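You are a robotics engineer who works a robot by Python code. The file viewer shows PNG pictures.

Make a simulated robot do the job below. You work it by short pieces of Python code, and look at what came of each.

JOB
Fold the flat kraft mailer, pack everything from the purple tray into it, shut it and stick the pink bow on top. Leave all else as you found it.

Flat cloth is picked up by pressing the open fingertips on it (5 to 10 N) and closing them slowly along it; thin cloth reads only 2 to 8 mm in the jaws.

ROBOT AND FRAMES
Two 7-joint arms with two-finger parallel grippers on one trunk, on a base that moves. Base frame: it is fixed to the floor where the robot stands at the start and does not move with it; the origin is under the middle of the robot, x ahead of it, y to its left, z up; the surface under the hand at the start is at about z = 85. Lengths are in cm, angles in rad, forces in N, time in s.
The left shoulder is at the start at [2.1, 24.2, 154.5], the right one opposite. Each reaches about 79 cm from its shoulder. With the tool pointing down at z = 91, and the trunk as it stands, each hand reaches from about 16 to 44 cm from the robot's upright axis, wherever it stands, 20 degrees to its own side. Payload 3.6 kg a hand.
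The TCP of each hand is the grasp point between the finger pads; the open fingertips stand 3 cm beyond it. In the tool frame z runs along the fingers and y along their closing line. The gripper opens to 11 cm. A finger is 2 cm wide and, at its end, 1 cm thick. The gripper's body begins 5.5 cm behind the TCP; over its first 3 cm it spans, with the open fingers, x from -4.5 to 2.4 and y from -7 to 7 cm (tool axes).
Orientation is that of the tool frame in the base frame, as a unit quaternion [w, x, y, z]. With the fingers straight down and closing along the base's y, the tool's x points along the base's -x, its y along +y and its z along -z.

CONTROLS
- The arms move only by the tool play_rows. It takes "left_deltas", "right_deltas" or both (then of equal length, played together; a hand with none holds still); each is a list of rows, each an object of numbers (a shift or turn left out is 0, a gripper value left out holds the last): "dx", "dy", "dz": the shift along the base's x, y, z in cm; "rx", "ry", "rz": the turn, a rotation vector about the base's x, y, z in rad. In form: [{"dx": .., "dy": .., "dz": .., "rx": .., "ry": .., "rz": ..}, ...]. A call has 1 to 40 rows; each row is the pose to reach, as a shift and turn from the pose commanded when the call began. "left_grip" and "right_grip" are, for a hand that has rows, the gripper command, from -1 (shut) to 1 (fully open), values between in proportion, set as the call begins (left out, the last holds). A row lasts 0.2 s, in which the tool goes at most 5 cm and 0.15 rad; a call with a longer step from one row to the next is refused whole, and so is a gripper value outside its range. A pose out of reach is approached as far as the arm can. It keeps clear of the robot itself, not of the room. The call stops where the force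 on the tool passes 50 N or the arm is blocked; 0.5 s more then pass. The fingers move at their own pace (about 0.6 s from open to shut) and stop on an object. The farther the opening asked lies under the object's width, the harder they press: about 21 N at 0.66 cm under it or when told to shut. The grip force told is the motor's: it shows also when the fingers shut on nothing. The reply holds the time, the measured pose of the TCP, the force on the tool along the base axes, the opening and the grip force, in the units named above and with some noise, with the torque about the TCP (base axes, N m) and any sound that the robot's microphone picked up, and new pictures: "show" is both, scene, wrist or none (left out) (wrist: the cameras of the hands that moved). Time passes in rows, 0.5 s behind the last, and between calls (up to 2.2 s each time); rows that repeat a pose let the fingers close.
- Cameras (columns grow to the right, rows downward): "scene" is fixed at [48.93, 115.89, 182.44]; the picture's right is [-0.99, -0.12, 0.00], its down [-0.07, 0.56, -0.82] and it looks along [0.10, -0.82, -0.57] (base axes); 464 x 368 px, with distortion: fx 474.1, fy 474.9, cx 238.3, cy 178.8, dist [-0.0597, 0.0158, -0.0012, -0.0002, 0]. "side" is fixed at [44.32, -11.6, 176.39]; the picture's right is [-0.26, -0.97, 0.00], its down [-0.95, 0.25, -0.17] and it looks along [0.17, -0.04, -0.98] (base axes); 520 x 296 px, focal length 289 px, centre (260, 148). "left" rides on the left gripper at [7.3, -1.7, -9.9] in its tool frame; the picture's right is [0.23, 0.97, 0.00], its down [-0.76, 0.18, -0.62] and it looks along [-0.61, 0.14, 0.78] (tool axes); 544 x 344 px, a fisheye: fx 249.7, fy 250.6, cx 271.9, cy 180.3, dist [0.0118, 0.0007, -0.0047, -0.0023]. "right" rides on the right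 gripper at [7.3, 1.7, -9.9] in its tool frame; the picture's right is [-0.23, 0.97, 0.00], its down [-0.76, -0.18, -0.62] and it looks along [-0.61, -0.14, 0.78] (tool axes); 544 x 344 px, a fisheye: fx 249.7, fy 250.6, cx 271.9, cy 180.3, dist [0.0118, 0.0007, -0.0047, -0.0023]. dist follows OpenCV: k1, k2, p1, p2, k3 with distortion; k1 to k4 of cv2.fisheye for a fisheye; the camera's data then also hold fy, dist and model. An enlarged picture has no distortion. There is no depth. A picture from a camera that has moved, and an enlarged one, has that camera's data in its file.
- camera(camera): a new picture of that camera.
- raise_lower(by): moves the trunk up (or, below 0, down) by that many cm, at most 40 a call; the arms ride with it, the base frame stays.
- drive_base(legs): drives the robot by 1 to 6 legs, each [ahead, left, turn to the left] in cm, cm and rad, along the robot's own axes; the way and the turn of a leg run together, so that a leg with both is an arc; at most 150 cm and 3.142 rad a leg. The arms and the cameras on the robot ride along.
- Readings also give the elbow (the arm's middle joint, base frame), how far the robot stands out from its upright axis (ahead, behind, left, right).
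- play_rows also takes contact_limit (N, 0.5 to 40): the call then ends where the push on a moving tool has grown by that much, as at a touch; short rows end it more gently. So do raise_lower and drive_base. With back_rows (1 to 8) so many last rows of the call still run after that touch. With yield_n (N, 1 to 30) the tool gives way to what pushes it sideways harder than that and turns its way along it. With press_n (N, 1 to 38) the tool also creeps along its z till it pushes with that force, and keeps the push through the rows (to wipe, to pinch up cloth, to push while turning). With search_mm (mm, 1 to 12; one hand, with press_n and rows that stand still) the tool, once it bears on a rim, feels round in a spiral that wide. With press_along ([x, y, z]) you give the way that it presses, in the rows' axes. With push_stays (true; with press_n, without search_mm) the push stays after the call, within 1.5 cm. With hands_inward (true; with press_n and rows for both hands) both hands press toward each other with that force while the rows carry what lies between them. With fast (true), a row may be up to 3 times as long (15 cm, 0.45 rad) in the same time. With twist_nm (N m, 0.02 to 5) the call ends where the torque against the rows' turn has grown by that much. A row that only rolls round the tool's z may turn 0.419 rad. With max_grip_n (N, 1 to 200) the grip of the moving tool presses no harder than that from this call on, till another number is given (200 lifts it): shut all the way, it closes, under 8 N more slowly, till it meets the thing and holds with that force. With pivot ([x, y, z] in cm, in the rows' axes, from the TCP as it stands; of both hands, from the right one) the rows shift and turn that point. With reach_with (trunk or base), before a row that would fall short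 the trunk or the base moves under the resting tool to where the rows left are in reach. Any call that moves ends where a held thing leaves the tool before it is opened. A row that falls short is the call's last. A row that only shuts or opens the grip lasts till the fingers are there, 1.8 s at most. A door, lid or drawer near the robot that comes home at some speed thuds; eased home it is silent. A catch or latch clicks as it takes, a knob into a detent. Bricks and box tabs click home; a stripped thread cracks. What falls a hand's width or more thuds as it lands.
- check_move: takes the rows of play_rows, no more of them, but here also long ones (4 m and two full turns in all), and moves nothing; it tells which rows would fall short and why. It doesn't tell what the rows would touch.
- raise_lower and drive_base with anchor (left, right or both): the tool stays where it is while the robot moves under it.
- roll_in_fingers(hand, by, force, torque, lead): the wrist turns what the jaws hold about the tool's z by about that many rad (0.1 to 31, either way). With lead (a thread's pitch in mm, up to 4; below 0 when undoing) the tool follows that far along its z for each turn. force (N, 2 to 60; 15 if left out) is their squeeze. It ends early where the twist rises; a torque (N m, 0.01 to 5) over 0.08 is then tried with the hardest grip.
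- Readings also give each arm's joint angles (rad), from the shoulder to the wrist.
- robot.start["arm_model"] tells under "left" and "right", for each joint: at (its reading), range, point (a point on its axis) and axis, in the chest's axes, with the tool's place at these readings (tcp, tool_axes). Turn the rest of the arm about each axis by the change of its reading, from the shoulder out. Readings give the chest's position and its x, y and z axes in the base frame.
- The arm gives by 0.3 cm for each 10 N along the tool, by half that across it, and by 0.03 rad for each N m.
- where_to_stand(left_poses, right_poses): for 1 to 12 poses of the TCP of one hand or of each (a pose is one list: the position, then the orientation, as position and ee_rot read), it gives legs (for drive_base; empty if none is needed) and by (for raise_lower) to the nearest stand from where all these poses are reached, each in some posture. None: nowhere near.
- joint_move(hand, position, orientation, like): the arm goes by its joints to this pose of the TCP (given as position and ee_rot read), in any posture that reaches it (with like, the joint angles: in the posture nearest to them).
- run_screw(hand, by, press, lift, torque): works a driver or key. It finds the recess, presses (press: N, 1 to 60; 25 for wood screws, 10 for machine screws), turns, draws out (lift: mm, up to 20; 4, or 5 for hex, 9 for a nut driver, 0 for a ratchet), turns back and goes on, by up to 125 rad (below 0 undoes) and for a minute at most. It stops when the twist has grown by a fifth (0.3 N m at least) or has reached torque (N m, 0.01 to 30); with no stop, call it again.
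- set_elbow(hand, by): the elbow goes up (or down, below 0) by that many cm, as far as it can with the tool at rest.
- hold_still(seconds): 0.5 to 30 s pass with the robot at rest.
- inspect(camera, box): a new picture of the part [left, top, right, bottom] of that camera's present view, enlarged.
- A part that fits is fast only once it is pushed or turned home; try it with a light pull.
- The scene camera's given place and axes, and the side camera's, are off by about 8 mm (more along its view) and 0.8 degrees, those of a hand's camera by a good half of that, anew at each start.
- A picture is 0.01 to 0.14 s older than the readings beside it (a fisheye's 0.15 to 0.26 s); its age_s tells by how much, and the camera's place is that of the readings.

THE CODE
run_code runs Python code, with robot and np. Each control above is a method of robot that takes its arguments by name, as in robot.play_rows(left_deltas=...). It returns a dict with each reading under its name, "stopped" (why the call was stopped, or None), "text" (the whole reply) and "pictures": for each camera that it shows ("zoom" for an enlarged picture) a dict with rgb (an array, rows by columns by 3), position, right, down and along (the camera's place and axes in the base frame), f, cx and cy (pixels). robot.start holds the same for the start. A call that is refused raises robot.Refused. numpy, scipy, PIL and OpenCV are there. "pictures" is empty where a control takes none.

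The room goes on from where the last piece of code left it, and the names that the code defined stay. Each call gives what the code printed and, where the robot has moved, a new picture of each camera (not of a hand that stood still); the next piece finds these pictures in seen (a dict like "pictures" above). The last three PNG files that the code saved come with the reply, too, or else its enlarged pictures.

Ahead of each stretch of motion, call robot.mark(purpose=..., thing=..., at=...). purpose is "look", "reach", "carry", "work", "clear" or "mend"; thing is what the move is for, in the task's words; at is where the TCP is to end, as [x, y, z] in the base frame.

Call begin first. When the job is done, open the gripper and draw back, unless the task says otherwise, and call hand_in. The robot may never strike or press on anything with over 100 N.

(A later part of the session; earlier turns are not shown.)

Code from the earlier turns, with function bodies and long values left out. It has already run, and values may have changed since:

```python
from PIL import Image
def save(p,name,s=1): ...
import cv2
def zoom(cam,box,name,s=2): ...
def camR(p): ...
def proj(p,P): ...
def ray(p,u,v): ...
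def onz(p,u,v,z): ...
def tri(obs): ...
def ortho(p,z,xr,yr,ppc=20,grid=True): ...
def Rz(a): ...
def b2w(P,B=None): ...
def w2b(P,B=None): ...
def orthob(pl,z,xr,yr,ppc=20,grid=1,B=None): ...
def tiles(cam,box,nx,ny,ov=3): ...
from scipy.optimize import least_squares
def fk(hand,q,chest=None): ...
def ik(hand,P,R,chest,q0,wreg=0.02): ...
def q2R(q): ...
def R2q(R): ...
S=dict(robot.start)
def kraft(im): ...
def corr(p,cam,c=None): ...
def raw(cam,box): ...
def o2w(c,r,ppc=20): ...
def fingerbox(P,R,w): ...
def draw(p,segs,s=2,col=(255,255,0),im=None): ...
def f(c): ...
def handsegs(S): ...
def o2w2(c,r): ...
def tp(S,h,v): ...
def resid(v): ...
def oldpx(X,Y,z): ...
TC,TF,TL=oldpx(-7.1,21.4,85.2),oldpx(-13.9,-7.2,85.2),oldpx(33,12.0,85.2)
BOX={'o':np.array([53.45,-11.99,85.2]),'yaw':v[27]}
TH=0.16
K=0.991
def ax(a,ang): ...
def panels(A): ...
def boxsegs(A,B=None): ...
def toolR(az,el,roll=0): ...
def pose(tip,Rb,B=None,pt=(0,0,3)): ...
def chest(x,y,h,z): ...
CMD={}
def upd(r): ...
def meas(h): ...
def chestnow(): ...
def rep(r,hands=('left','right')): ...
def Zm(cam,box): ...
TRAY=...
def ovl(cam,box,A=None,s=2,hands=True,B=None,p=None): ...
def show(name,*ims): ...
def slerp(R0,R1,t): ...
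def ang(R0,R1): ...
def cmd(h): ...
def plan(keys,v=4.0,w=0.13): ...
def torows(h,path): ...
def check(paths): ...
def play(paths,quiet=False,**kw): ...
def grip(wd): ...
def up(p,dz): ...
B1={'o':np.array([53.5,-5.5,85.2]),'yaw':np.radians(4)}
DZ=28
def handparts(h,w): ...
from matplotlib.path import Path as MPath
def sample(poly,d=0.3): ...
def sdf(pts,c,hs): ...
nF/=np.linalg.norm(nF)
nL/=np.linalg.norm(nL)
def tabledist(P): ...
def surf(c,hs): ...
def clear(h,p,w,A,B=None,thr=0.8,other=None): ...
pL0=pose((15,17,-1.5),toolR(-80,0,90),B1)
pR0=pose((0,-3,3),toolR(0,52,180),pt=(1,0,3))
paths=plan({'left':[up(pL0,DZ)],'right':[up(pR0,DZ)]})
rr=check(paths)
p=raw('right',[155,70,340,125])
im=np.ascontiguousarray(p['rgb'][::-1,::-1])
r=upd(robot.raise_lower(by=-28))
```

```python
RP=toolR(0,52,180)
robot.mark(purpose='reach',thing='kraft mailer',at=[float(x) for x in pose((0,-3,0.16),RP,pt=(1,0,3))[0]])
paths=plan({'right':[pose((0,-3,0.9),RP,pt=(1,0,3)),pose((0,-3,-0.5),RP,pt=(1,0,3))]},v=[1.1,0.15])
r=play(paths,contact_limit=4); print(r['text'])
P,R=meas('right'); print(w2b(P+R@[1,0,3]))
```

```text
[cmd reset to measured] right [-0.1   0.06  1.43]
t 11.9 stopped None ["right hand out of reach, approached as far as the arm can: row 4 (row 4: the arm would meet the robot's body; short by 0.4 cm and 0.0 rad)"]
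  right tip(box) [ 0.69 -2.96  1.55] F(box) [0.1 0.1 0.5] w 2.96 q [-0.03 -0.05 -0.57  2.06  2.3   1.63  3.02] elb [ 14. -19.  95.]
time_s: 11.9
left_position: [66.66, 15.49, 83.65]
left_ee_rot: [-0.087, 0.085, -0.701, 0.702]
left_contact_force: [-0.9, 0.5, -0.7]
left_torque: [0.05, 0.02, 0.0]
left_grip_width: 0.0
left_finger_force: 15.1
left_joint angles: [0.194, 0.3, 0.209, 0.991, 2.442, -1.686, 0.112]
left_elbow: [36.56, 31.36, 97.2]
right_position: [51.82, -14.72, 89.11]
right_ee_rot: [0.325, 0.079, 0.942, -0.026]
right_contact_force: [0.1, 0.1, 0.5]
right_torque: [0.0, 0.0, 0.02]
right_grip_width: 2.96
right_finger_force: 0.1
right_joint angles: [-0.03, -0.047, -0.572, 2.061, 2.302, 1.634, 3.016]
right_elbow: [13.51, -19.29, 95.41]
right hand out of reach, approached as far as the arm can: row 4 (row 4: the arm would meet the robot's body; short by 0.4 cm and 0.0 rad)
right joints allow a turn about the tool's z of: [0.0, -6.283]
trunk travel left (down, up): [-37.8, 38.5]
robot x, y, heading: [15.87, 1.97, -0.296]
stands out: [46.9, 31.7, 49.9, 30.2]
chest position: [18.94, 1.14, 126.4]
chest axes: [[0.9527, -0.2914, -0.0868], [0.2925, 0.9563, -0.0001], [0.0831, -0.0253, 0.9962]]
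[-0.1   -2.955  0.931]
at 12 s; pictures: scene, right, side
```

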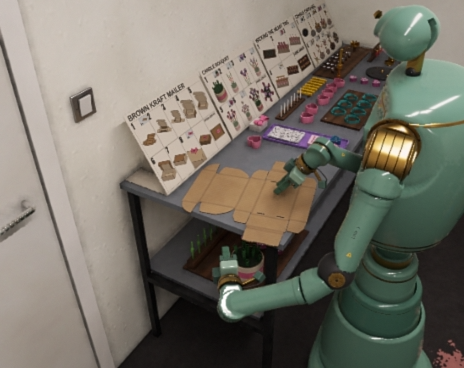

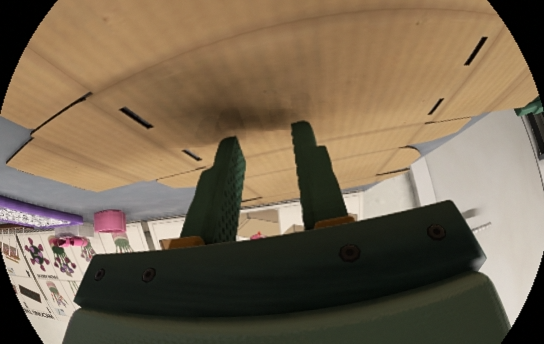

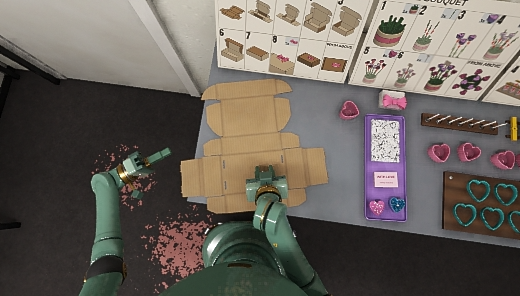

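```python
def checkkeys(keys):
    return check({h:k for h,k in keys.items()})
for az in (15,25,35):
    RP=toolR(az,50,180); print(az)
    checkkeys({'right':[pose((0,-3,0.9),RP,pt=(1,0,3)),pose((0,-3,-0.2),RP,pt=(1,0,3)),pose((0,-3,-0.2),RP,B1,pt=(1,0,3)),pose((0,-3,-0.2),toolR(az,80,180),B1,pt=(1,0,3))]})
    for th in (120,130): print(th,clear('right',pose((0,-3,0.16),RP,pt=(1,0,3)),3,{'B':th},None,2))
```

```text
15
every row is in reach
120 tip/base 0.00 tip/TABLE 0.16 aux/lid 0.73 wrist/flap 1.17 wrist/cR 1.30 fin/base 1.54 aux/flap 1.61 fin/TABLE 1.70 body/wR 1.97
130 wrist/flap -2.05 aux/lid -1.18 wrist/cR -0.58 ring/flap -0.58 ring/lid -0.54 aux/flap -0.14 body/wR -0.09 tip/base 0.00 body/lid 0.07 tip/TABLE 0.16 ring/wR 0.76 ring/cR 1.39 body/flap 1.40 brk/lid 1.50 fin/base 1.54 fin/TABLE 1.70 wrist/lid 1.72 aux/wR 1.76 fin/lid 1.80 fin/B 1.89
25
every row is in reach
120 tip/base 0.00 wrist/cR 0.16 tip/TABLE 0.16 wrist/flap 0.22 aux/lid 0.33 body/wR 1.02 body/lid 1.17 aux/flap 1.32 wrist/lid 1.50 ring/lid 1.54 fin/base 1.54 ring/wR 1.59 fin/TABLE 1.70 aux/wR 1.73 ring/flap 1.80
130 wrist/flap -2.70 wrist/cR -2.48 aux/lid -1.17 ring/flap -1.11 ring/lid -1.10 body/wR -0.83 body/lid -0.58 ring/wR -0.41 aux/flap -0.17 tip/base 0.00 ring/cR 0.05 tip/TABLE 0.16 aux/wR 0.74 brk/lid 0.94 fin/lid 1.29 wrist/lid 1.33 body/flap 1.40 fin/B 1.50 fin/base 1.54 brk/wR 1.57 fin/TABLE 1.70 tip/B 1.79 tip/lid 1.82 wrist/wR 1.89
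35
right hand would fall short: row 2, 3 (row 2: the arm would meet the robot's body; short by 1.1 cm and 0.035 rad; another posture of the arm reaches the last pose; with reach_with the robot looks for a place from which the rows are in reach)
120 wrist/cR -0.66 wrist/flap -0.34 aux/lid -0.10 tip/base 0.01 body/wR 0.06 tip/TABLE 0.16 body/lid 0.32 ring/lid 0.70 ring/wR 0.70 ring/flap 0.90 ring/cR 0.92 aux/wR 0.95 wrist/lid 1.06 aux/flap 1.28 wrist/wR 1.39 fin/base 1.54 fin/TABLE 1.70
130 wrist/cR -3.48 wrist/flap -3.09 ring/lid -1.62 ring/wR -1.54 body/wR -1.51 ring/flap -1.40 aux/lid -1.18 body/lid -1.15 ring/cR -0.70 aux/flap -0.13 tip/base 0.01 tip/TABLE 0.16 brk/lid 0.33 aux/wR 0.57 fin/lid 0.74 brk/wR 1.02 wrist/lid 1.09 fin/B 1.11 wrist/wR 1.16 body/flap 1.40 tip/B 1.51 fin/base 1.54 tip/lid 1.62 fin/wR 1.68 fin/TABLE 1.70
at 12 s; pictures: scene, side
```

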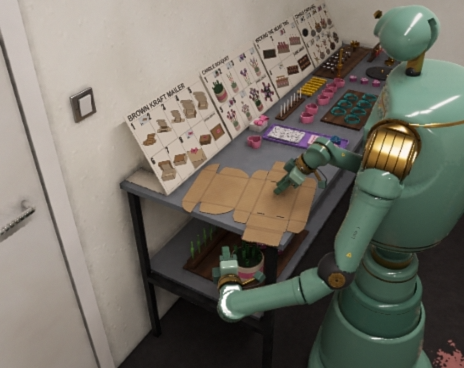

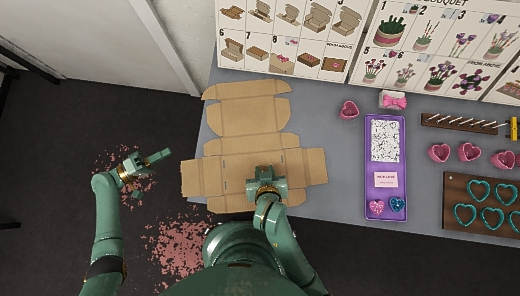

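```python
RP=toolR(15,49,180); PT=(1,0,3)
paths=plan({'right':[pose((0,-3,0.7),RP,pt=PT),pose((0,-3,-0.5),RP,pt=PT)]},v=[1.1,0.12])
r=play(paths,contact_limit=4)
P,R=meas('right'); print(w2b(P+R@[1,0,3]),S['right_torque'],[l for l in r['text'].split('\n') if 'allow' in l])
```

```text
[cmd reset to measured] right [-0.07 -0.03  0.59]
t 14.6 stopped stopped in row 11 (right hand): the force on the tool changed by as much as was asked; the commanded pose now lies on the row's line, as far along as the tool got ["stopped in row 11 (right hand): the force on the tool changed by as much as was asked; the commanded pose now lies on the row's line, as far along as the tool got"]
  right tip(box) [ 0.64 -2.85  0.73] F(box) [-0.4 -1.3  1.3] w 2.96 q [-0.09 -0.03 -0.45  2.08  2.61  1.45  2.72] elb [ 12. -20.  96.]
[-0.09  -3.048  0.08 ] [0.05, 0.0, 0.01] ["right joints allow a turn about the tool's z of: [0.0, -6.283]"]
at 15 s; pictures: scene, right, side
```

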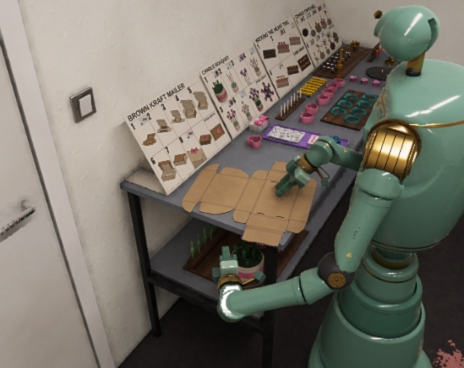

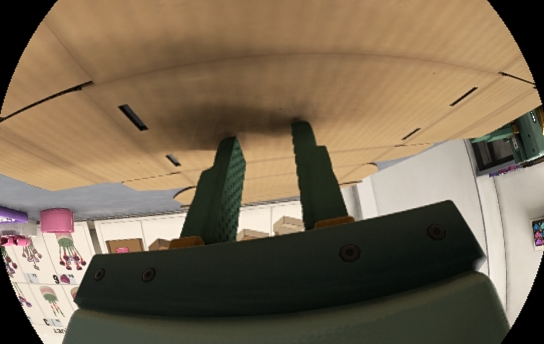

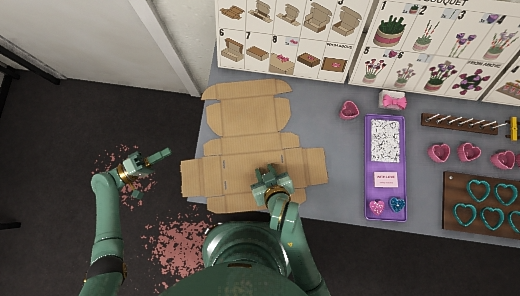

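```python
P,R=cmd('right'); loc=w2b(P); Rb=Rz(BOX['yaw']).T@R
tgt=(b2w(loc,B1),Rz(B1['yaw'])@Rb)
robot.mark(purpose='work',thing='kraft mailer',at=[float(x) for x in tgt[0]])
path=[(P,R)]*3+plan({'right':[tgt]},v=0.7)['right']+[tgt]
r=play({'right':path},press_n=7,press_along=[0,0,-1],push_stays=True)
print(r['text'].split('right_elbow')[1][:600])
show('a',ovl('side',[165,70,335,225],{},2.5,False,B1))
```

```text
[cmd reset to measured] right [ 0.06 -0.03 -0.08]
t 17.6 stopped None []
  right tip(box) [0.35 3.76 0.66] F(box) [-1.3 -2.2  5.3] w 2.88 q [-0.03 -0.04 -0.56  2.    2.69  1.45  2.61] elb [ 14. -19.  95.]
: [13.82, -19.33, 95.21]
right joints allow a turn about the tool's z of: [0.0, -6.283]
trunk travel left (down, up): [-37.8, 38.5]
robot x, y, heading: [15.87, 1.97, -0.296]
stands out: [46.9, 31.7, 49.9, 30.3]
chest position: [18.87, 1.13, 126.42]
chest axes: [[0.9527, -0.2913, -0.0862], [0.2924, 0.9563, 0.0002], [0.0824, -0.0254, 0.9963]]
at 18 s; pictures: scene, right, side, a.png
```

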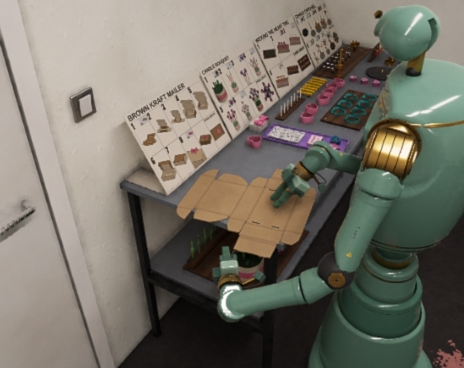

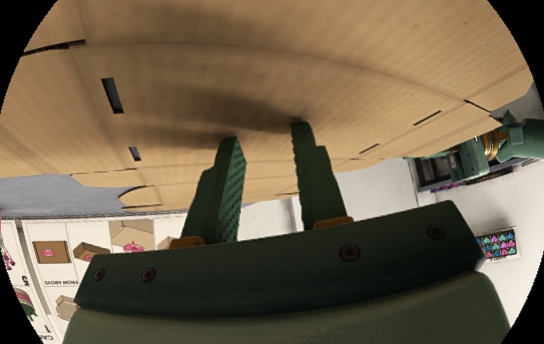

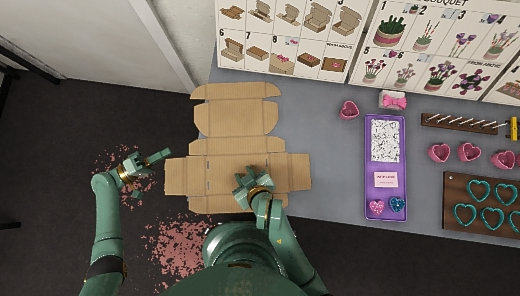

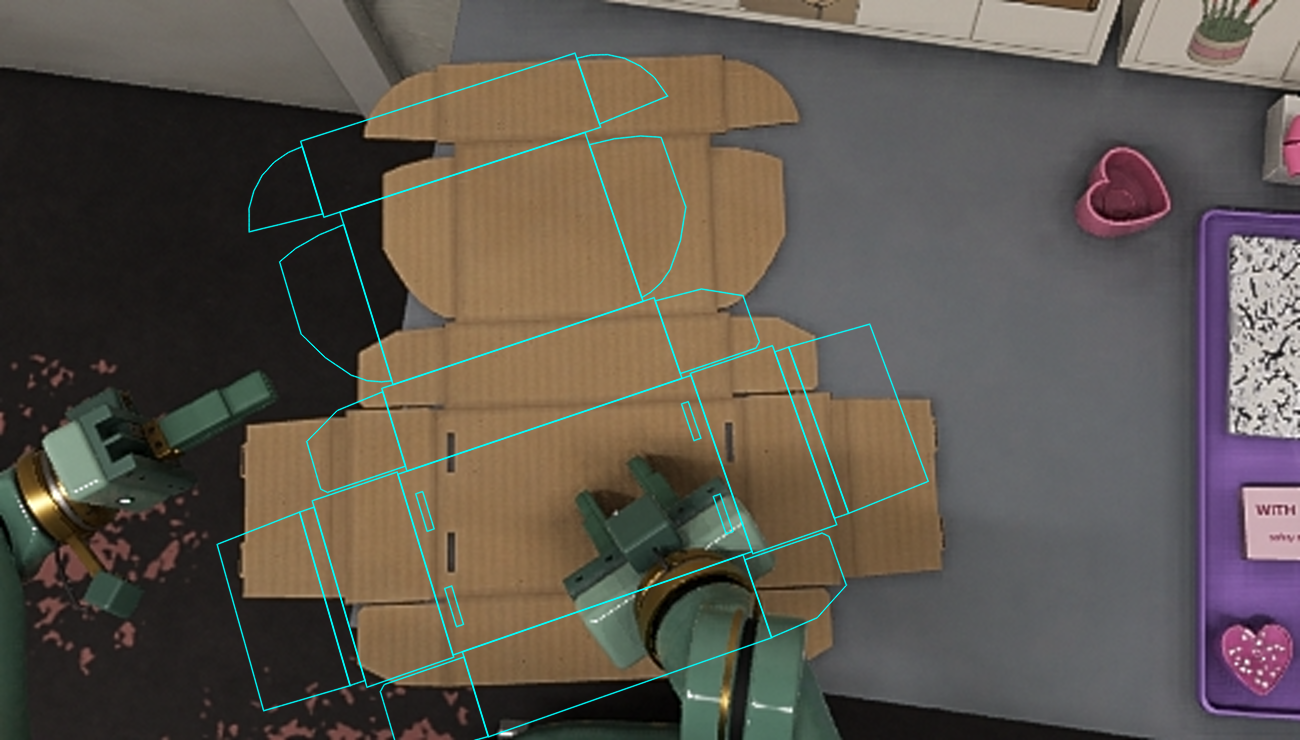

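```python
def inpoly3(poly,X):
    n=np.cross(poly[1]-poly[0],poly[-1]-poly[0]); n/=np.linalg.norm(n)
    e=np.roll(poly,-1,0)-poly; cr=np.einsum('ijk,k->ij',np.cross(e[None],X[:,None]-poly[None]),n)
    return (cr>0.0).all(1)
def occluded(o,W,A,B,useHands=True):
    occ=np.zeros(len(W),bool); D=W-o
    for n,poly in panels(A).items():
        Pw=b2w(poly,B); nn=np.cross(Pw[1]-Pw[0],Pw[-1]-Pw[0]); nn/=np.linalg.norm(nn)
        den=D@nn; t=((Pw[0]-o)@nn)/np.where(np.abs(den)<1e-9,1e-9,den)
        occ|=(t>0)&((1-t)*np.linalg.norm(D,axis=1)>0.45)&inpoly3(Pw,o+D*t[:,None])
    if useHands:
        for h in('left','right'):
            P,R=meas(h); ol=(o-P)@R; dl=D@R; dl=np.where(np.abs(dl)<1e-9,1e-9,dl)
            for k,(c,hs) in handparts(h,S[h+'_grip_width']).items():
                hs=np.array(hs)+0.15
                if (np.abs(ol-c)<hs+0.5).all(): continue
                t1=(c-hs-ol)/dl; t2=(c+hs-ol)/dl; a=np.minimum(t1,t2).max(1); b=np.maximum(t1,t2).min(1); occ|=(a<b)&(a>0)&(a<1)
    return occ
FREE={'F':[1],'flap':[1],'iL':[1,2,3],'iR':[1,2,3],'oL':[1,3],'oR':[1,3]}
for n in 'LR':
    FREE['eF'+n]=[0,2,3,4];FREE['eB'+n]=[0,2,3,4];FREE['w'+n]=list(range(9));FREE['c'+n]=list(range(7))
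def edgepts(A,B,edges,d=0.5):
    PP=panels(A); F0=panels({}); W=[];T=[]
    for n,ii in edges.items():
        if n=='slots':
            for sx in(1,-1):
                for sy in(1,-1):
                    q=np.array([[sx*x*K,sy*y*K,TH] for x,y in ((1.96,9.02),(4.56,9.02),(4.56,9.5),(1.96,9.5))])
                    for i,m in((0,4),(1,1),(2,4),(3,1)):
                        t=(np.arange(m)+.5)/m; e=q[(i+1)%4]-q[i]; W.append(q[i]+t[:,None]*e); T.append(np.tile(e/np.linalg.norm(e),(m,1)))
            continue
        p=PP[n]
        for i in ii:
            j=(i+1)%len(p); m=max(1,int(np.linalg.norm(F0[n][j]-F0[n][i])/d)); t=(np.arange(m)+.5)/m; e=p[j]-p[i]
            W.append(p[i]+t[:,None]*e); T.append(np.tile(e/np.linalg.norm(e),(m,1)))
    W=np.vstack(W);T=np.vstack(T); return b2w(W,B),T@Rz(B['yaw']).T
def fit(pics,A,B,free=(),edges=None,posefree=True,rng=(0.8,0.5,0.3,0.2),verbose=True):
    edges=edges or dict(FREE,slots=1); A=dict(A); B={'o':B['o'].copy(),'yaw':B['yaw']}
    def unpack(x):
        A2=dict(A); A2.update({n:x[3+i] for i,n in enumerate(free)})
        return A2,({'o':np.array([x[0],x[1],B['o'][2]]),'yaw':np.radians(x[2])} if posefree else B)
    x=np.r_[B['o'][:2],np.degrees(B['yaw']),[A.get(n,0.) for n in free]]; x0=x.copy()
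    sm=[cv2.GaussianBlur(np.log(p['rgb'].astype(np.float32)+15),(0,0),0.8) for p in pics]
    for rg in rng:
        A2,B2=unpack(x); W,T=edgepts(A2,B2,edges); M=[]
        for p,im in zip(pics,sm):
            o=np.asarray(p['position']); uv=proj(p,W); tv=proj(p,W+0.1*T)-uv; nv=np.c_[-tv[:,1],tv[:,0]]/np.maximum(np.linalg.norm(tv,axis=1),1e-9)[:,None]
            dep=(W-o)@np.asarray(p['along']); ppc=p['f']/np.maximum(dep,1); h,w=im.shape[:2]
            ok=(dep>1)&(uv[:,0]>4)&(uv[:,0]<w-5)&(uv[:,1]>4)&(uv[:,1]<h-5)&~occluded(o,W,A2,B2)
            ss=np.linspace(-1,1,41); G=(uv[:,None]+nv[:,None]*(ss[None]*rg*ppc[:,None])[...,None]).astype(np.float32)
            g=lambda Q:cv2.remap(im,Q[...,0],Q[...,1],cv2.INTER_LINEAR,borderMode=cv2.BORDER_REPLICATE)
            dv=nv[:,None].astype(np.float32); gr=np.linalg.norm(g(G+dv)-g(G-dv),axis=2)*(1-0.3*ss**2); k=gr.argmax(1)
            ok&=(gr.max(1)>0.08)&(k>0)&(k<40)
            M.append((p,ok,G[np.arange(len(k)),k],nv,ppc))
        def res(x):
            W,_=edgepts(*unpack(x),edges)
            return np.concatenate([(((proj(p,W)-q)*nv).sum(1)/ppc)[ok] for p,ok,q,nv,ppc in M]+[(x-x0)*0.003])
        s=least_squares(res,x,loss='cauchy',f_scale=rg/4,diff_step=None); x=s.x
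    A2,B2=unpack(x)
    if verbose: print('fit o',B2['o'].round(2),'yaw %.2f'%np.degrees(B2['yaw']),{n:round(A2[n],1) for n in free},'n',[int(m[1].sum()) for m in M],'med %.3f'%np.median(np.abs(s.fun)))
    return A2,B2
BOX['o'][2]=85.15
p=Zm('side',[165,70,335,225])
a=onz(p,451/2.5,452/2.5,85.3); b=onz(p,729/2.5,442/2.5,85.3); yaw=np.arctan2(-(a-b)[0],(a-b)[1])
B0={'o':(a+b)/2-Rz(yaw)@[3.23,0,0.15],'yaw':yaw}
A={}; _,BOX=fit([Zm('side',[160,75,320,150]),Zm('side',[160,140,320,220])],A,B0)
def edgeY(X,B=None):
    B=B or BOX; a,b=w2b(TC,B),w2b(TL,B); return a[1]+(X-a[0])*(b[1]-a[1])/(b[0]-a[0])
print(w2b(TC),w2b(TF),edgeY(9),edgeY(15)); rep(r)
P,R=meas('right'); print([w2b(P+R@[1,y,3]) for y in (1.5,-1.5)],S['right_torque'])
for dx,dy in ((0,4.5),(-2,5)):
    Bt={'o':b2w([dx,dy,0]),'yaw':BOX['yaw']}; print(Bt,w2b(TC,Bt),edgeY(15,Bt))
    for az in (-85,-75):
        pp=pose((15,9.8,-2),toolR(az,0,50),Bt); print(az,clear('left',pp,0,{},Bt,1)); check({'left':[pp]})
```

```text
fit o [54.2  -6.85 85.15] yaw -12.68 {} n [234, 266] med 0.027
[-7.768 15.687  0.05 ] [-12.902 -13.039   0.05 ] 12.751521479128439 11.701027884427887
t 17.6 stopped None []
  left tip(box) [ 8.56 21.83 -1.47] F(box) [ 0.6 -0.7 -0.4] w 0.0 q [ 0.19  0.3   0.21  0.99  2.44 -1.69  0.11] elb [37. 31. 97.]
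  right tip(box) [ 0.53 -1.4   0.71] F(box) [-1.1 -2.3  5.3] w 2.88 q [-0.03 -0.04 -0.56  2.    2.69  1.45  2.61] elb [ 14. -19.  95.]
[array([-0.906, -0.532,  0.047]), array([ 0.678, -3.079,  0.06 ])] [0.04, 0.0, -0.01]
{'o': array([55.191, -2.461, 85.15 ]), 'yaw': np.float64(-0.22134656061442784)} [-7.768 11.187  0.05 ] 7.201027884427886
-85 fin/wL 0.15 tip/wL 0.59
left hand would fall short: row 1 (row 1: the arm is stretched; short by 3.5 cm and 0.279 rad; the last pose is in reach with the trunk moved by -10.0 cm; with reach_with the robot looks for a place from which the rows are in reach)
-75 fin/wL 0.14 tip/wL 0.59
left hand would fall short: row 1 (row 1: the arm is stretched; short by 1.1 cm and 0.07 rad; the last pose is in reach with the trunk moved by -10.0 cm; with reach_with the robot looks for a place from which the rows are in reach)
{'o': array([53.349, -1.534, 85.15 ]), 'yaw': np.float64(-0.22134656061442784)} [-5.768 10.687  0.05 ] 7.051192415994739
-85 fin/wL 0.15 tip/wL 0.59
left hand would fall short: row 1 (row 1: the arm is stretched; short by 2.1 cm and 0.192 rad; the last pose is in reach with the trunk moved by -10.0 cm; with reach_with the robot looks for a place from which the rows are in reach)
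-75 fin/wL 0.14 tip/wL 0.59
every row is in reach
at 18 s; pictures: scene, side, 078_zoom.png, 079_zoom.png, 080_zoom.png
```

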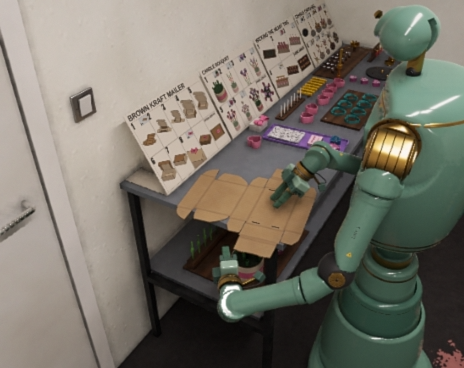

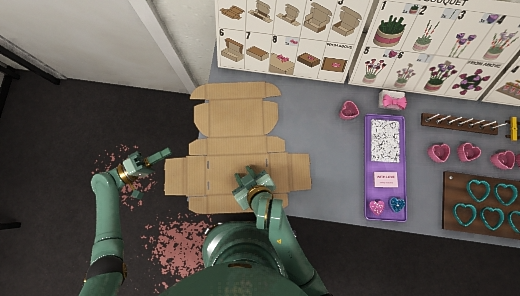

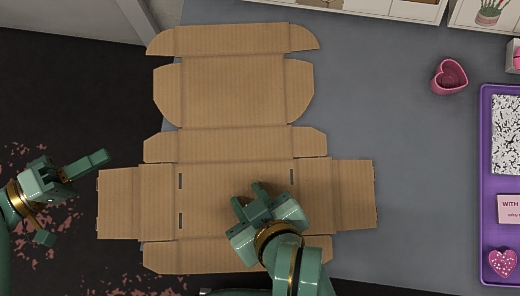

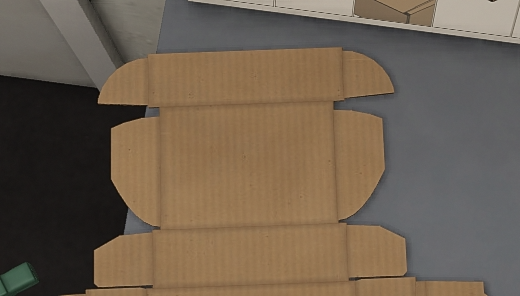

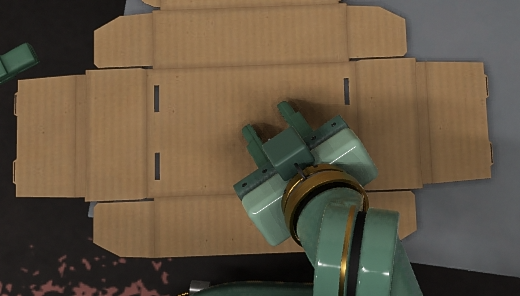

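```python
def nopic(): Image.fromarray(np.zeros((8,8,3),np.uint8)).save('none.png')
P,R=cmd('right'); tgt=(P+Rz(BOX['yaw'])@np.array([-2.5,4.5,0]),R)
path=plan({'right':[tgt]},v=0.6)['right']+[tgt]
rr=check({'right':path})
if 'every row' in rr['text']:
    robot.mark(purpose='work',thing='kraft mailer',at=[float(x) for x in tgt[0]])
    r=play({'right':path},press_n=10,press_along=[0,0,-1],push_stays=True)
    B0={'o':b2w([-2.5,4.5,0]),'yaw':BOX['yaw']}
    _,BOX=fit([Zm('side',[150,75,320,150]),Zm('side',[150,140,320,220])],A,B0,rng=(1.5,1,0.6,0.3,0.2))
    print(w2b(TC),edgeY(9),edgeY(15)); rep(r)
    show('a',ovl('side',[140,80,320,230],{},2,False))
```

```text
every row is in reach
   [cmd reset to measured] right [ 0.11 -0.1   0.05]
t 19.8 stopped None []
  right tip(box) [-1.83  3.02  0.76] F(box) [ 1.6 -1.6  5.6] w 2.89 q [-0.02 -0.04 -0.73  1.98  2.57  1.44  2.79] elb [ 14. -19.  95.]
fit o [53.23 -2.77 85.15] yaw -14.81 {} n [179, 291] med 0.034
[-6.358 11.693  0.05 ] 9.58747941699697 8.764946845318772
t 19.8 stopped None []
  left tip(box) [ 9.73 18.43 -1.49] F(box) [-0.6  0.3  1. ] w 0.0 q [ 0.19  0.3   0.21  0.99  2.44 -1.69  0.11] elb [37. 31. 97.]
  right tip(box) [ 0.05 -0.75  0.76] F(box) [ 1.6 -1.5  5.6] w 2.89 q [-0.02 -0.04 -0.73  1.98  2.57  1.44  2.79] elb [ 14. -19.  95.]
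at 20 s; pictures: scene, right, side, a.png
```

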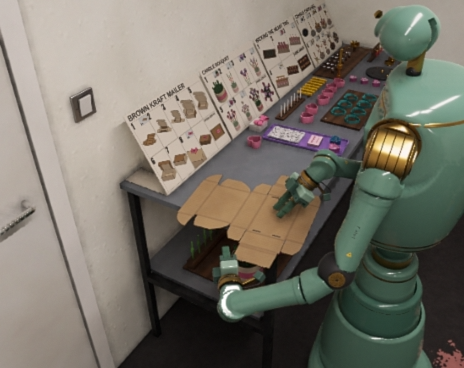

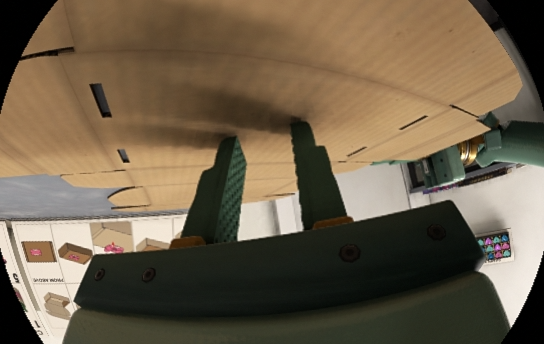

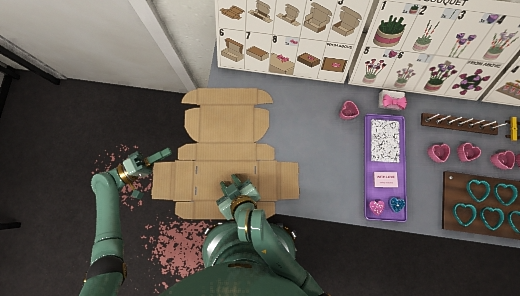

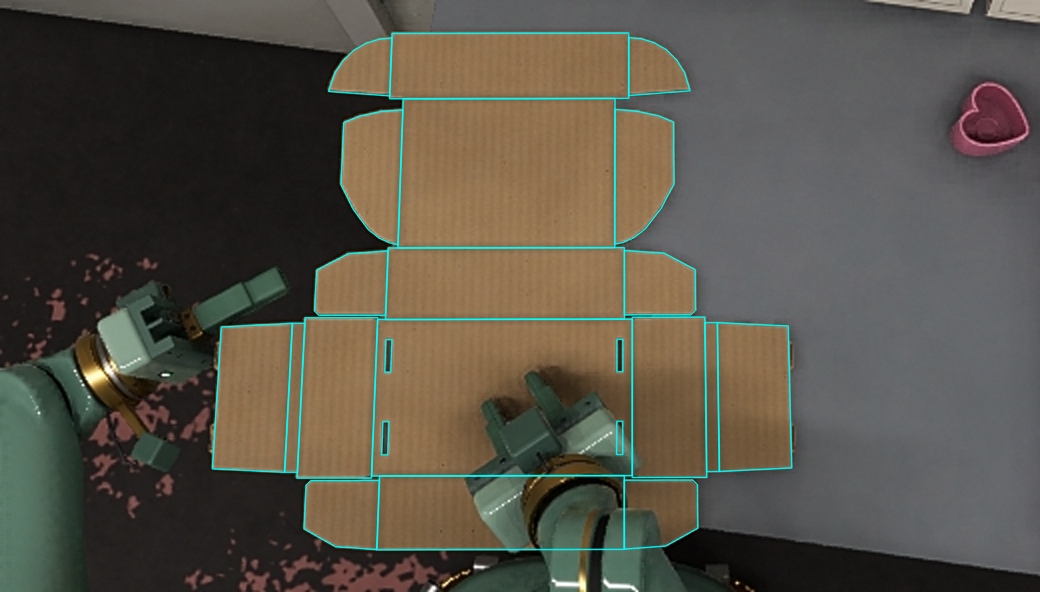

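```python
def fingerdist(h,p,w,A,names,B=None):
    P,R=p; parts=handparts(h,w); PP=panels(A)
    pts=(b2w(np.vstack([sample(PP[n],0.25) for n in names]),B)-P)@R
    return min(sdf(pts,c,hs).min() for k,(c,hs) in parts.items() if k[:3] in('tip','fin','brk'))-TH/2
def touch(h,tip,n,Rb,A,names,gap=0.0,w=0):
    """slide the tip along -n from far until the fingers touch the named panels"""
    d=4.0
    for _ in range(12):
        e=fingerdist(h,pose(np.array(tip)+d*np.array(n),Rb),w,A,names)-gap; d-=e
        if abs(e)<0.01: break
    return pose(np.array(tip)+d*np.array(n),Rb)
HX=6.145
def backpose(th,r,Y,az,el,roll,gap=0):
    t=np.radians(th); return touch('left',(HX+r*np.cos(t),Y,0.08+r*np.sin(t)),(np.sin(t),0,-np.cos(t)),toolR(az,el,roll),{'B':th},['B','lid','wL','eBL'],gap)
KB=[(0,8.6,10.0,-75,0,50,0.4),(10,8.6,10.0,-76,0,50),(22,8.6,10.0,-78,0,50),(34,8.4,8.4,-82,0,50),(46,8,7.3,-87,0,50),(60,7.4,7,-91,0,55),(75,6.6,7,-94,4,60),(90,5.8,7,-94,10,70),(100,5.2,7,-93,15,75),(110,5,7,-92,18,80),(120,5,7,-90,20,80)]
PB=[backpose(*k) for k in KB]
for k,p in zip(KB,PB): print(k[0],w2b(p[0]+3*p[1][:,2]).round(1),clear('left',p,0,{'B':k[0]},None,0.9,('right',meas('right'),3)))
for th in(110,120,125): print(th,clear('right',meas('right'),3,{'B':th},None,1))
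pre=pose((13.5,14,-2.4),toolR(-72,0,60)); print(clear('left',pre,0,{},None,1.5))
paths=plan({'left':[pre]+PB}); check(paths);nopic()
```

```text
0 [14.7 10.  -2.2] fin/wL 0.41 tip/TABLE 0.64 tip/wL 0.82
10 [15.  10.  -0.3] fin/wL 0.00 tip/wL 0.37 tip/TABLE 0.69
22 [14.8 10.   1.5] fin/wL 0.01 tip/wL 0.35
34 [14.1  8.4  3.2] fin/wL -0.00 tip/wL 0.40 tip/lid 0.52 body/eBL 0.86
46 [12.8  7.3  4.8] fin/wL 0.01 body/eBL 0.24 tip/wL 0.27 tip/lid 0.28 fin/B 0.58 fin/lid 0.60 fin/eBL 0.78
60 [10.9  7.   5.9] fin/wL 0.00 tip/lid 0.11 tip/wL 0.13 fin/B 0.13 body/eBL 0.25 fin/lid 0.31 fin/eBL 0.37 tip/B 0.62
75 [9.2 7.  6.1] fin/B -0.02 fin/eBL 0.00 tip/lid 0.10 tip/B 0.10 fin/wL 0.11 tip/wL 0.17 fin/lid 0.41 body/eBL 0.53 tip/eBL 0.57
90 [7.6 7.  5.9] fin/eBL -0.01 fin/B -0.01 tip/B 0.13 tip/lid 0.28 fin/wL 0.32 tip/eBL 0.33 tip/wL 0.38 fin/lid 0.47 body/eBL 0.75
100 [6.7 7.  5.5] fin/eBL 0.00 fin/B 0.01 tip/B 0.08 tip/eBL 0.36 tip/lid 0.48 fin/wL 0.52 fin/lid 0.53 tip/wL 0.59
110 [5.8 7.  5.3] fin/B -0.02 fin/eBL 0.00 tip/B 0.05 tip/eBL 0.36 tip/lid 0.52 fin/lid 0.56 fin/wL 0.59 tip/wL 0.66
120 [4.9 7.  5.1] fin/eBL 0.01 fin/B 0.02 tip/B 0.07 tip/eBL 0.46 tip/lid 0.48 fin/lid 0.57 fin/wL 0.58 tip/wL 0.65
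110 tip/base -0.04 tip/TABLE 0.09
120 tip/base -0.04 wrist/flap 0.04 tip/TABLE 0.09 wrist/cR 0.26 aux/lid 0.61 body/lid 0.82 wrist/lid 0.86
125 wrist/flap -1.25 wrist/cR -1.22 aux/lid -0.39 body/lid -0.09 body/wR -0.06 tip/base -0.04 tip/TABLE 0.09 ring/lid 0.15 ring/flap 0.17 aux/flap 0.54 wrist/lid 0.74
cam/iL 1.29
every row is in reach
at 20 s; pictures: scene, side, none.png
```

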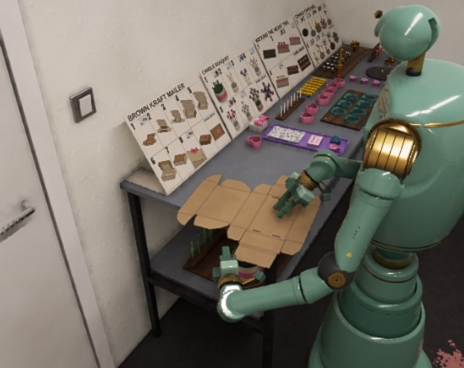

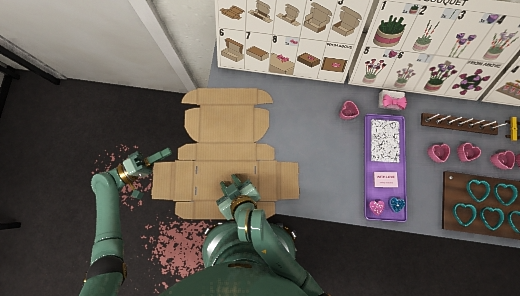

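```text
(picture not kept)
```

```python
KB=[(0,8.6,10.0,-75,0,50,0.4),(10,8.6,10.0,-76,0,50),(22,8.6,10.0,-78,0,50),(34,8.4,8.6,-82,0,50),(46,8,7.7,-87,0,50),(60,7.4,7.5,-91,0,55),(75,6.6,7.5,-94,4,60),(90,5.8,7.4,-94,10,70),(100,5.2,7.3,-93,15,75),(110,5,7.3,-92,18,80),(120,5,7.3,-90,20,80)]
PB=[backpose(*k) for k in KB]
pre=pose((13.3,16,-2.2),toolR(-72,0,55))
paths=plan({'left':[pre,PB[0]]},v=2.5)
for p in paths['left']: print(clear('left',p,0,{},None,1.0))
robot.mark(purpose='work',thing='kraft mailer',at=[float(x) for x in cmd('right')[0]])
r=play({'right':[cmd('right')]*6},press_n=14,press_along=[0,0,-1],push_stays=True)
```

```text
tip/wL 0.84
fin/wL 0.41 tip/TABLE 0.64 tip/wL 0.82
   [cmd reset to measured] right [-0.01  0.01 -0.02]
t 21.3 stopped None []
  right tip(box) [ 0.03 -0.73  0.75] F(box) [-0.9 -3.7 14. ] w 2.9 q [-0.02 -0.04 -0.73  1.98  2.57  1.43  2.79] elb [ 13. -19.  95.]
at 21 s; pictures: scene, side
```

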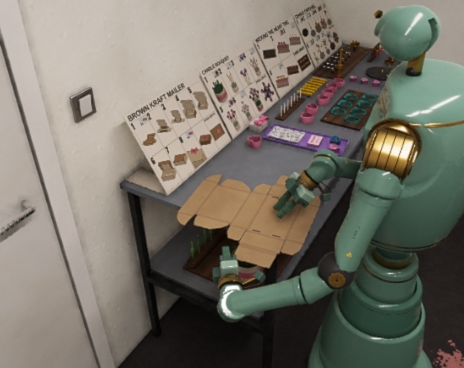

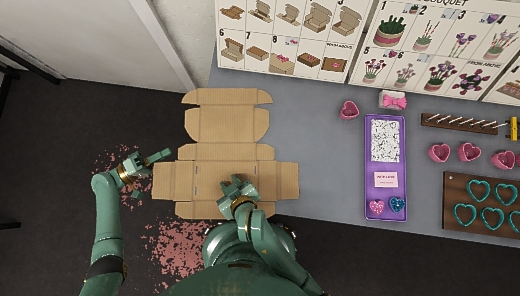

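```python
robot.mark(purpose='work',thing='kraft mailer back wall',at=[float(x) for x in PB[4][0]])
paths=plan({'left':[pre]+PB[:5]},v=[2.5,2,1,1,1,1])
r=play(paths); rep(r,['right'])
show('a',ovl('scene',[170,130,320,270],{'B':46},2,False))
```

```text
t 25.7 stopped None []
  left tip(box) [12.74  7.75  4.66] F(box) [ 2.4  5.3 -3. ] w 0.0 q [ 0.53  0.28 -0.1   0.85  2.5  -1.94  1.05] elb [ 45.  27. 100.]
t 25.7 stopped None []
  right tip(box) [-0.13 -0.78  0.94] F(box) [-0.2 -6.3 11.7] w 2.88 q [-0.01 -0.03 -0.74  1.98  2.57  1.44  2.8 ] elb [ 14. -19.  95.]
at 26 s; pictures: scene, left, side, a.png
```

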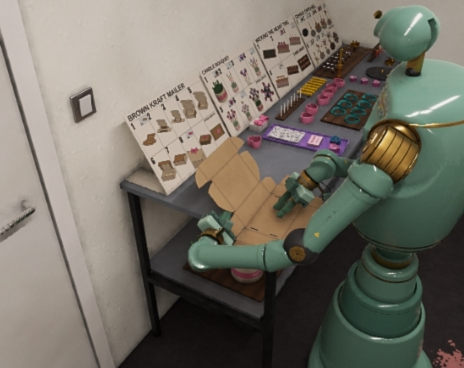

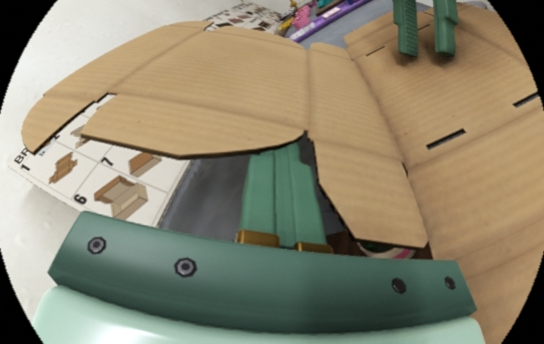

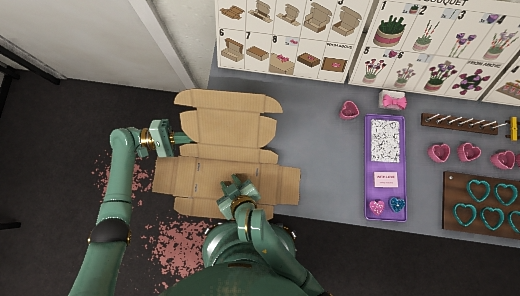

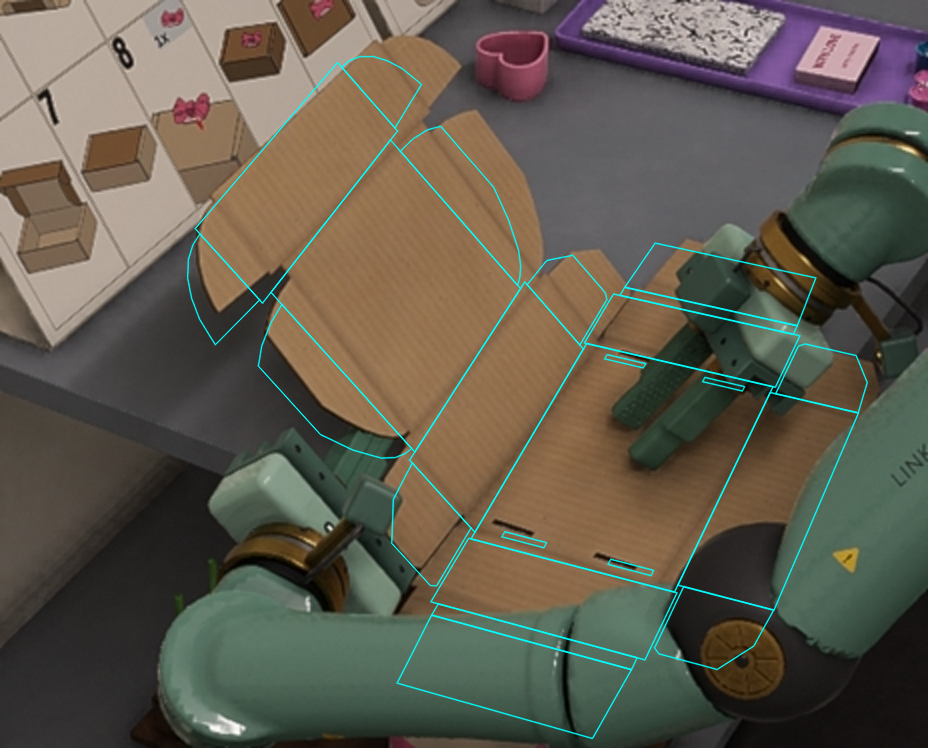

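```python
_panels=panels
def tiltT(A): return ax((1,0,0),A.get('tx',0.))@ax((0,1,0),A.get('ty',0.)),np.array([0,0,A.get('tz',0.)])
def panels(A):
    R,t=tiltT(A); return {k:P@R.T+t for k,P in _panels(A).items()}
def slotpolys(A):
    R,t=tiltT(A); return [np.array([[sx*x*K,sy*y*K,TH] for x,y in ((1.96,9.02),(4.56,9.02),(4.56,9.5),(1.96,9.5))])@R.T+t for sx in(1,-1) for sy in(1,-1)]
def boxsegs(A,B=None):
    sg=[]
    for P in list(panels(A).values())+slotpolys(A):
        W=b2w(P,B); sg+=[(W[i],W[(i+1)%len(W)]) for i in range(len(W))]
    return sg
F0=_panels({})
def edgepts(A,B,edges,d=0.5):
    PP=panels(A); W=[];T=[]
    for n,ii in edges.items():
        if n=='slots':
            for q in slotpolys(A):
                for i,m in((0,4),(1,1),(2,4),(3,1)):
                    t=(np.arange(m)+.5)/m; e=q[(i+1)%4]-q[i]; W.append(q[i]+t[:,None]*e); T.append(np.tile(e/np.linalg.norm(e),(m,1)))
            continue
        p=PP[n]
        for i in ii:
            j=(i+1)%len(p); m=max(1,int(np.linalg.norm(F0[n][j]-F0[n][i])/d)); t=(np.arange(m)+.5)/m; e=p[j]-p[i]
            W.append(p[i]+t[:,None]*e); T.append(np.tile(e/np.linalg.norm(e),(m,1)))
    W=np.vstack(W);T=np.vstack(T); return b2w(W,B),T@Rz(B['yaw']).T
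def ovl(cam,box,A=None,s=2,hands=False,B=None,p=None,hide=True):
    p=p or Zm(cam,box); im=draw(p,[],s)
    if A is not None:
        W=np.vstack([np.linspace(a,b,int(np.linalg.norm(a-b)/0.25)+2) for a,b in boxsegs(A,B)])
        ok=((W-p['position'])@np.asarray(p['along']))>1
        if hide: ok&=~occluded(np.asarray(p['position']),W,A,B)
        for u in ((proj(p,W[ok])+0.5)*s-0.5):
            if np.abs(u).max()<1e4: cv2.circle(im,(int(u[0]*8),int(u[1]*8)),7,(0,255,255),-1,cv2.LINE_AA,3)
    if hands: im=draw(p,handsegs(S),s,(255,255,0),im)
    return im
def boxwin(cam,A,B=None,names=None,m=6):
    p=corr(robot.start['pictures'][cam],cam); W=b2w(np.vstack([P for n,P in panels(A).items() if names is None or n in names]),B); uv=proj(p,W)
    h,w=p['rgb'].shape[:2]; return [max(0,uv[:,0].min()-m),max(0,uv[:,1].min()-m),min(w,uv[:,0].max()+m),min(h,uv[:,1].max()+m)]
A={'B':47}; B0={'o':b2w([-0.3,-1,0]),'yaw':BOX['yaw']}
pics=[Zm('side',boxwin('side',A)),Zm('scene',boxwin('scene',A))]
A,BOX=fit(pics,A,B0,free=('B','lid','flap','wL','tx','ty','tz','oL'),rng=(1.2,0.8,0.5,0.3,0.2))
show('a',ovl(0,0,A,1.8,p=pics[0]),ovl(0,0,A,1.5,p=pics[1])); rep(r)
```

```text
fit o [53.25 -3.1  85.15] yaw -19.91 {'B': np.float64(48.8), 'lid': np.float64(0.4), 'flap': np.float64(-0.4), 'wL': np.float64(5.5), 'tx': np.float64(-0.1), 'ty': np.float64(0.3), 'tz': np.float64(0.1), 'oL': np.float64(1.0)} n [397, 267] med 0.028
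t 25.7 stopped None []
  left tip(box) [11.87  9.16  4.66] F(box) [ 1.9  5.5 -3. ] w 0.0 q [ 0.53  0.28 -0.1   0.85  2.5  -1.94  1.05] elb [ 45.  27. 100.]
  right tip(box) [-0.2  -0.49  0.94] F(box) [ 0.4 -6.3 11.7] w 2.88 q [-0.01 -0.03 -0.74  1.98  2.57  1.44  2.8 ] elb [ 14. -19.  95.]
at 26 s; pictures: a.png
```

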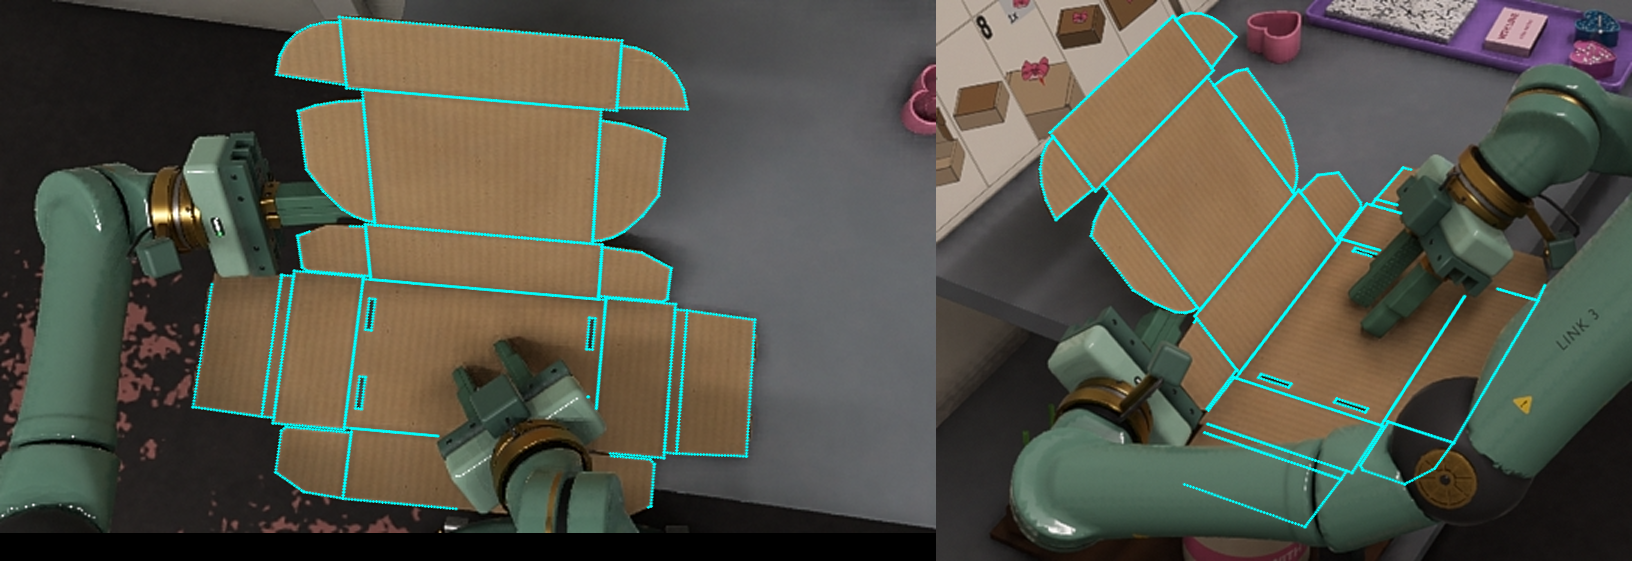

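```python
KB=[(49,6.6,7.4,-88,0,55,1.3),(49,6.5,7.4,-89,0,55),(62,6.4,7.4,-92,2,58),(76,6.3,7.4,-94,6,64),(90,6.2,7.4,-94,11,70),(100,6.1,7.4,-93,15,75),(110,6,7.4,-92,18,80),(120,6,7.4,-90,20,80)]
PB=[backpose(*k) for k in KB]
for k,p in zip(KB,PB): print(k[0],w2b(p[0]+3*p[1][:,2]).round(1),clear('left',p,0,{'B':k[0]},None,0.7,('right',meas('right'),3)))
P,R=cmd('left'); t=np.radians(49); off=(P+Rz(BOX['yaw'])@np.array([np.sin(t),0,-np.cos(t)])*1.4,R)
print(clear('left',off,0,A,None,1.5))
paths=plan({'left':[off]+PB}); check(paths);nopic()
```

```text
49 [12.5  7.4  3.3] body/eBL 0.59 body/oL 0.64
49 [11.4  7.4  4.1] fin/wL -0.00 brk/eBL 0.14 tip/wL 0.17 tip/lid 0.18 fin/B 0.23 fin/eBL 0.23 tip/B 0.33 tip/eBL 0.36 body/oL 0.37 body/eBL 0.51 body/sL 0.62 body/iL 0.62 fin/lid 0.68
62 [10.3  7.4  5.1] fin/eBL 0.00 fin/B 0.02 fin/wL 0.08 tip/B 0.12 tip/lid 0.12 tip/eBL 0.13 tip/wL 0.16 brk/eBL 0.66 fin/lid 0.67
76 [9.  7.4 5.9] fin/eBL 0.02 fin/B 0.09 tip/B 0.13 tip/lid 0.16 fin/wL 0.20 tip/wL 0.24 tip/eBL 0.25
90 [7.6 7.4 6.3] fin/eBL 0.01 tip/B 0.13 fin/B 0.16 tip/lid 0.17 fin/wL 0.24 tip/wL 0.26 tip/eBL 0.43
100 [6.4 7.4 6.3] tip/B -0.02 tip/lid 0.03 fin/eBL 0.08 fin/wL 0.12 tip/wL 0.13 fin/B 0.16 tip/eBL 0.49
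110 [5.4 7.4 6.2] tip/B -0.01 tip/lid 0.03 tip/wL 0.15 fin/wL 0.17 fin/eBL 0.21 fin/B 0.23 tip/eBL 0.59
120 [4.3 7.4 6. ] tip/B 0.02 tip/lid 0.02 fin/wL 0.03 tip/wL 0.16 fin/B 0.36 fin/eBL 0.44
body/iL 0.44 body/sL 0.79 body/oL 0.96 fin/eBL 1.05 brk/eBL 1.19 fin/wL 1.42 tip/eBL 1.48 body/eBL 1.49
every row is in reach
at 26 s; pictures: scene, side, none.png
```

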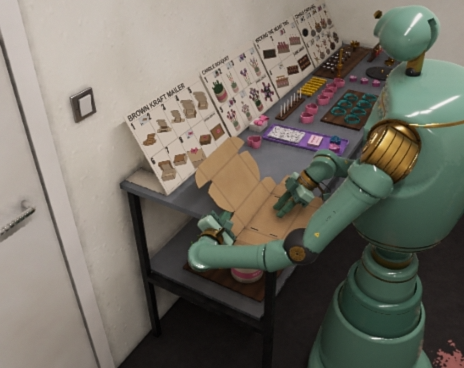

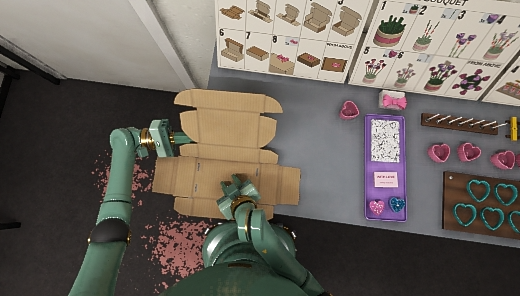

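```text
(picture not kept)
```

```python
robot.mark(purpose='work',thing='kraft mailer back wall',at=[float(x) for x in off[0]])
r=play(plan({'left':[off]},v=0.7)); rep(r,['right'])
def look(A,free,name='a',B=None,rng=(1.2,0.8,0.5,0.3,0.2),extra=(),showit=True,s=(1.6,1.3),**kw):
    pics=[Zm('side',boxwin('side',A,B)),Zm('scene',boxwin('scene',A,B))]+list(extra)
    A2,B2=fit(pics,A,B or BOX,free=free,rng=rng,**kw); A2={k:round(float(x),2) for k,x in A2.items()}
    if showit: show(name,ovl(0,0,A2,s[0],p=pics[0],B=B2),ovl(0,0,A2,s[1],p=pics[1],B=B2))
    return A2,B2
A,BOX=look({'B':42},('B','lid','flap','wL','tz'),rng=(2.5,1.5,0.8,0.5,0.3,0.2))
```

```text
t 26.6 stopped None []
  left tip(box) [12.84  9.    3.81] F(box) [-0.3  2.9 -2.2] w 0.0 q [ 0.61  0.26 -0.11  0.69  2.5  -1.97  1.  ] elb [ 47.  26. 102.]
t 26.6 stopped None []
  right tip(box) [-0.18 -0.48  0.95] F(box) [ 2.8 -5.9 13.2] w 2.88 q [-0.01 -0.03 -0.74  1.98  2.57  1.44  2.8 ] elb [ 14. -19.  95.]
fit o [53.27 -3.11 85.15] yaw -20.47 {'B': np.float64(39.2), 'lid': np.float64(1.0), 'flap': np.float64(-1.4), 'wL': np.float64(5.4), 'tz': np.float64(0.1)} n [403, 276] med 0.030
at 27 s; pictures: scene, left, side, a.png
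```

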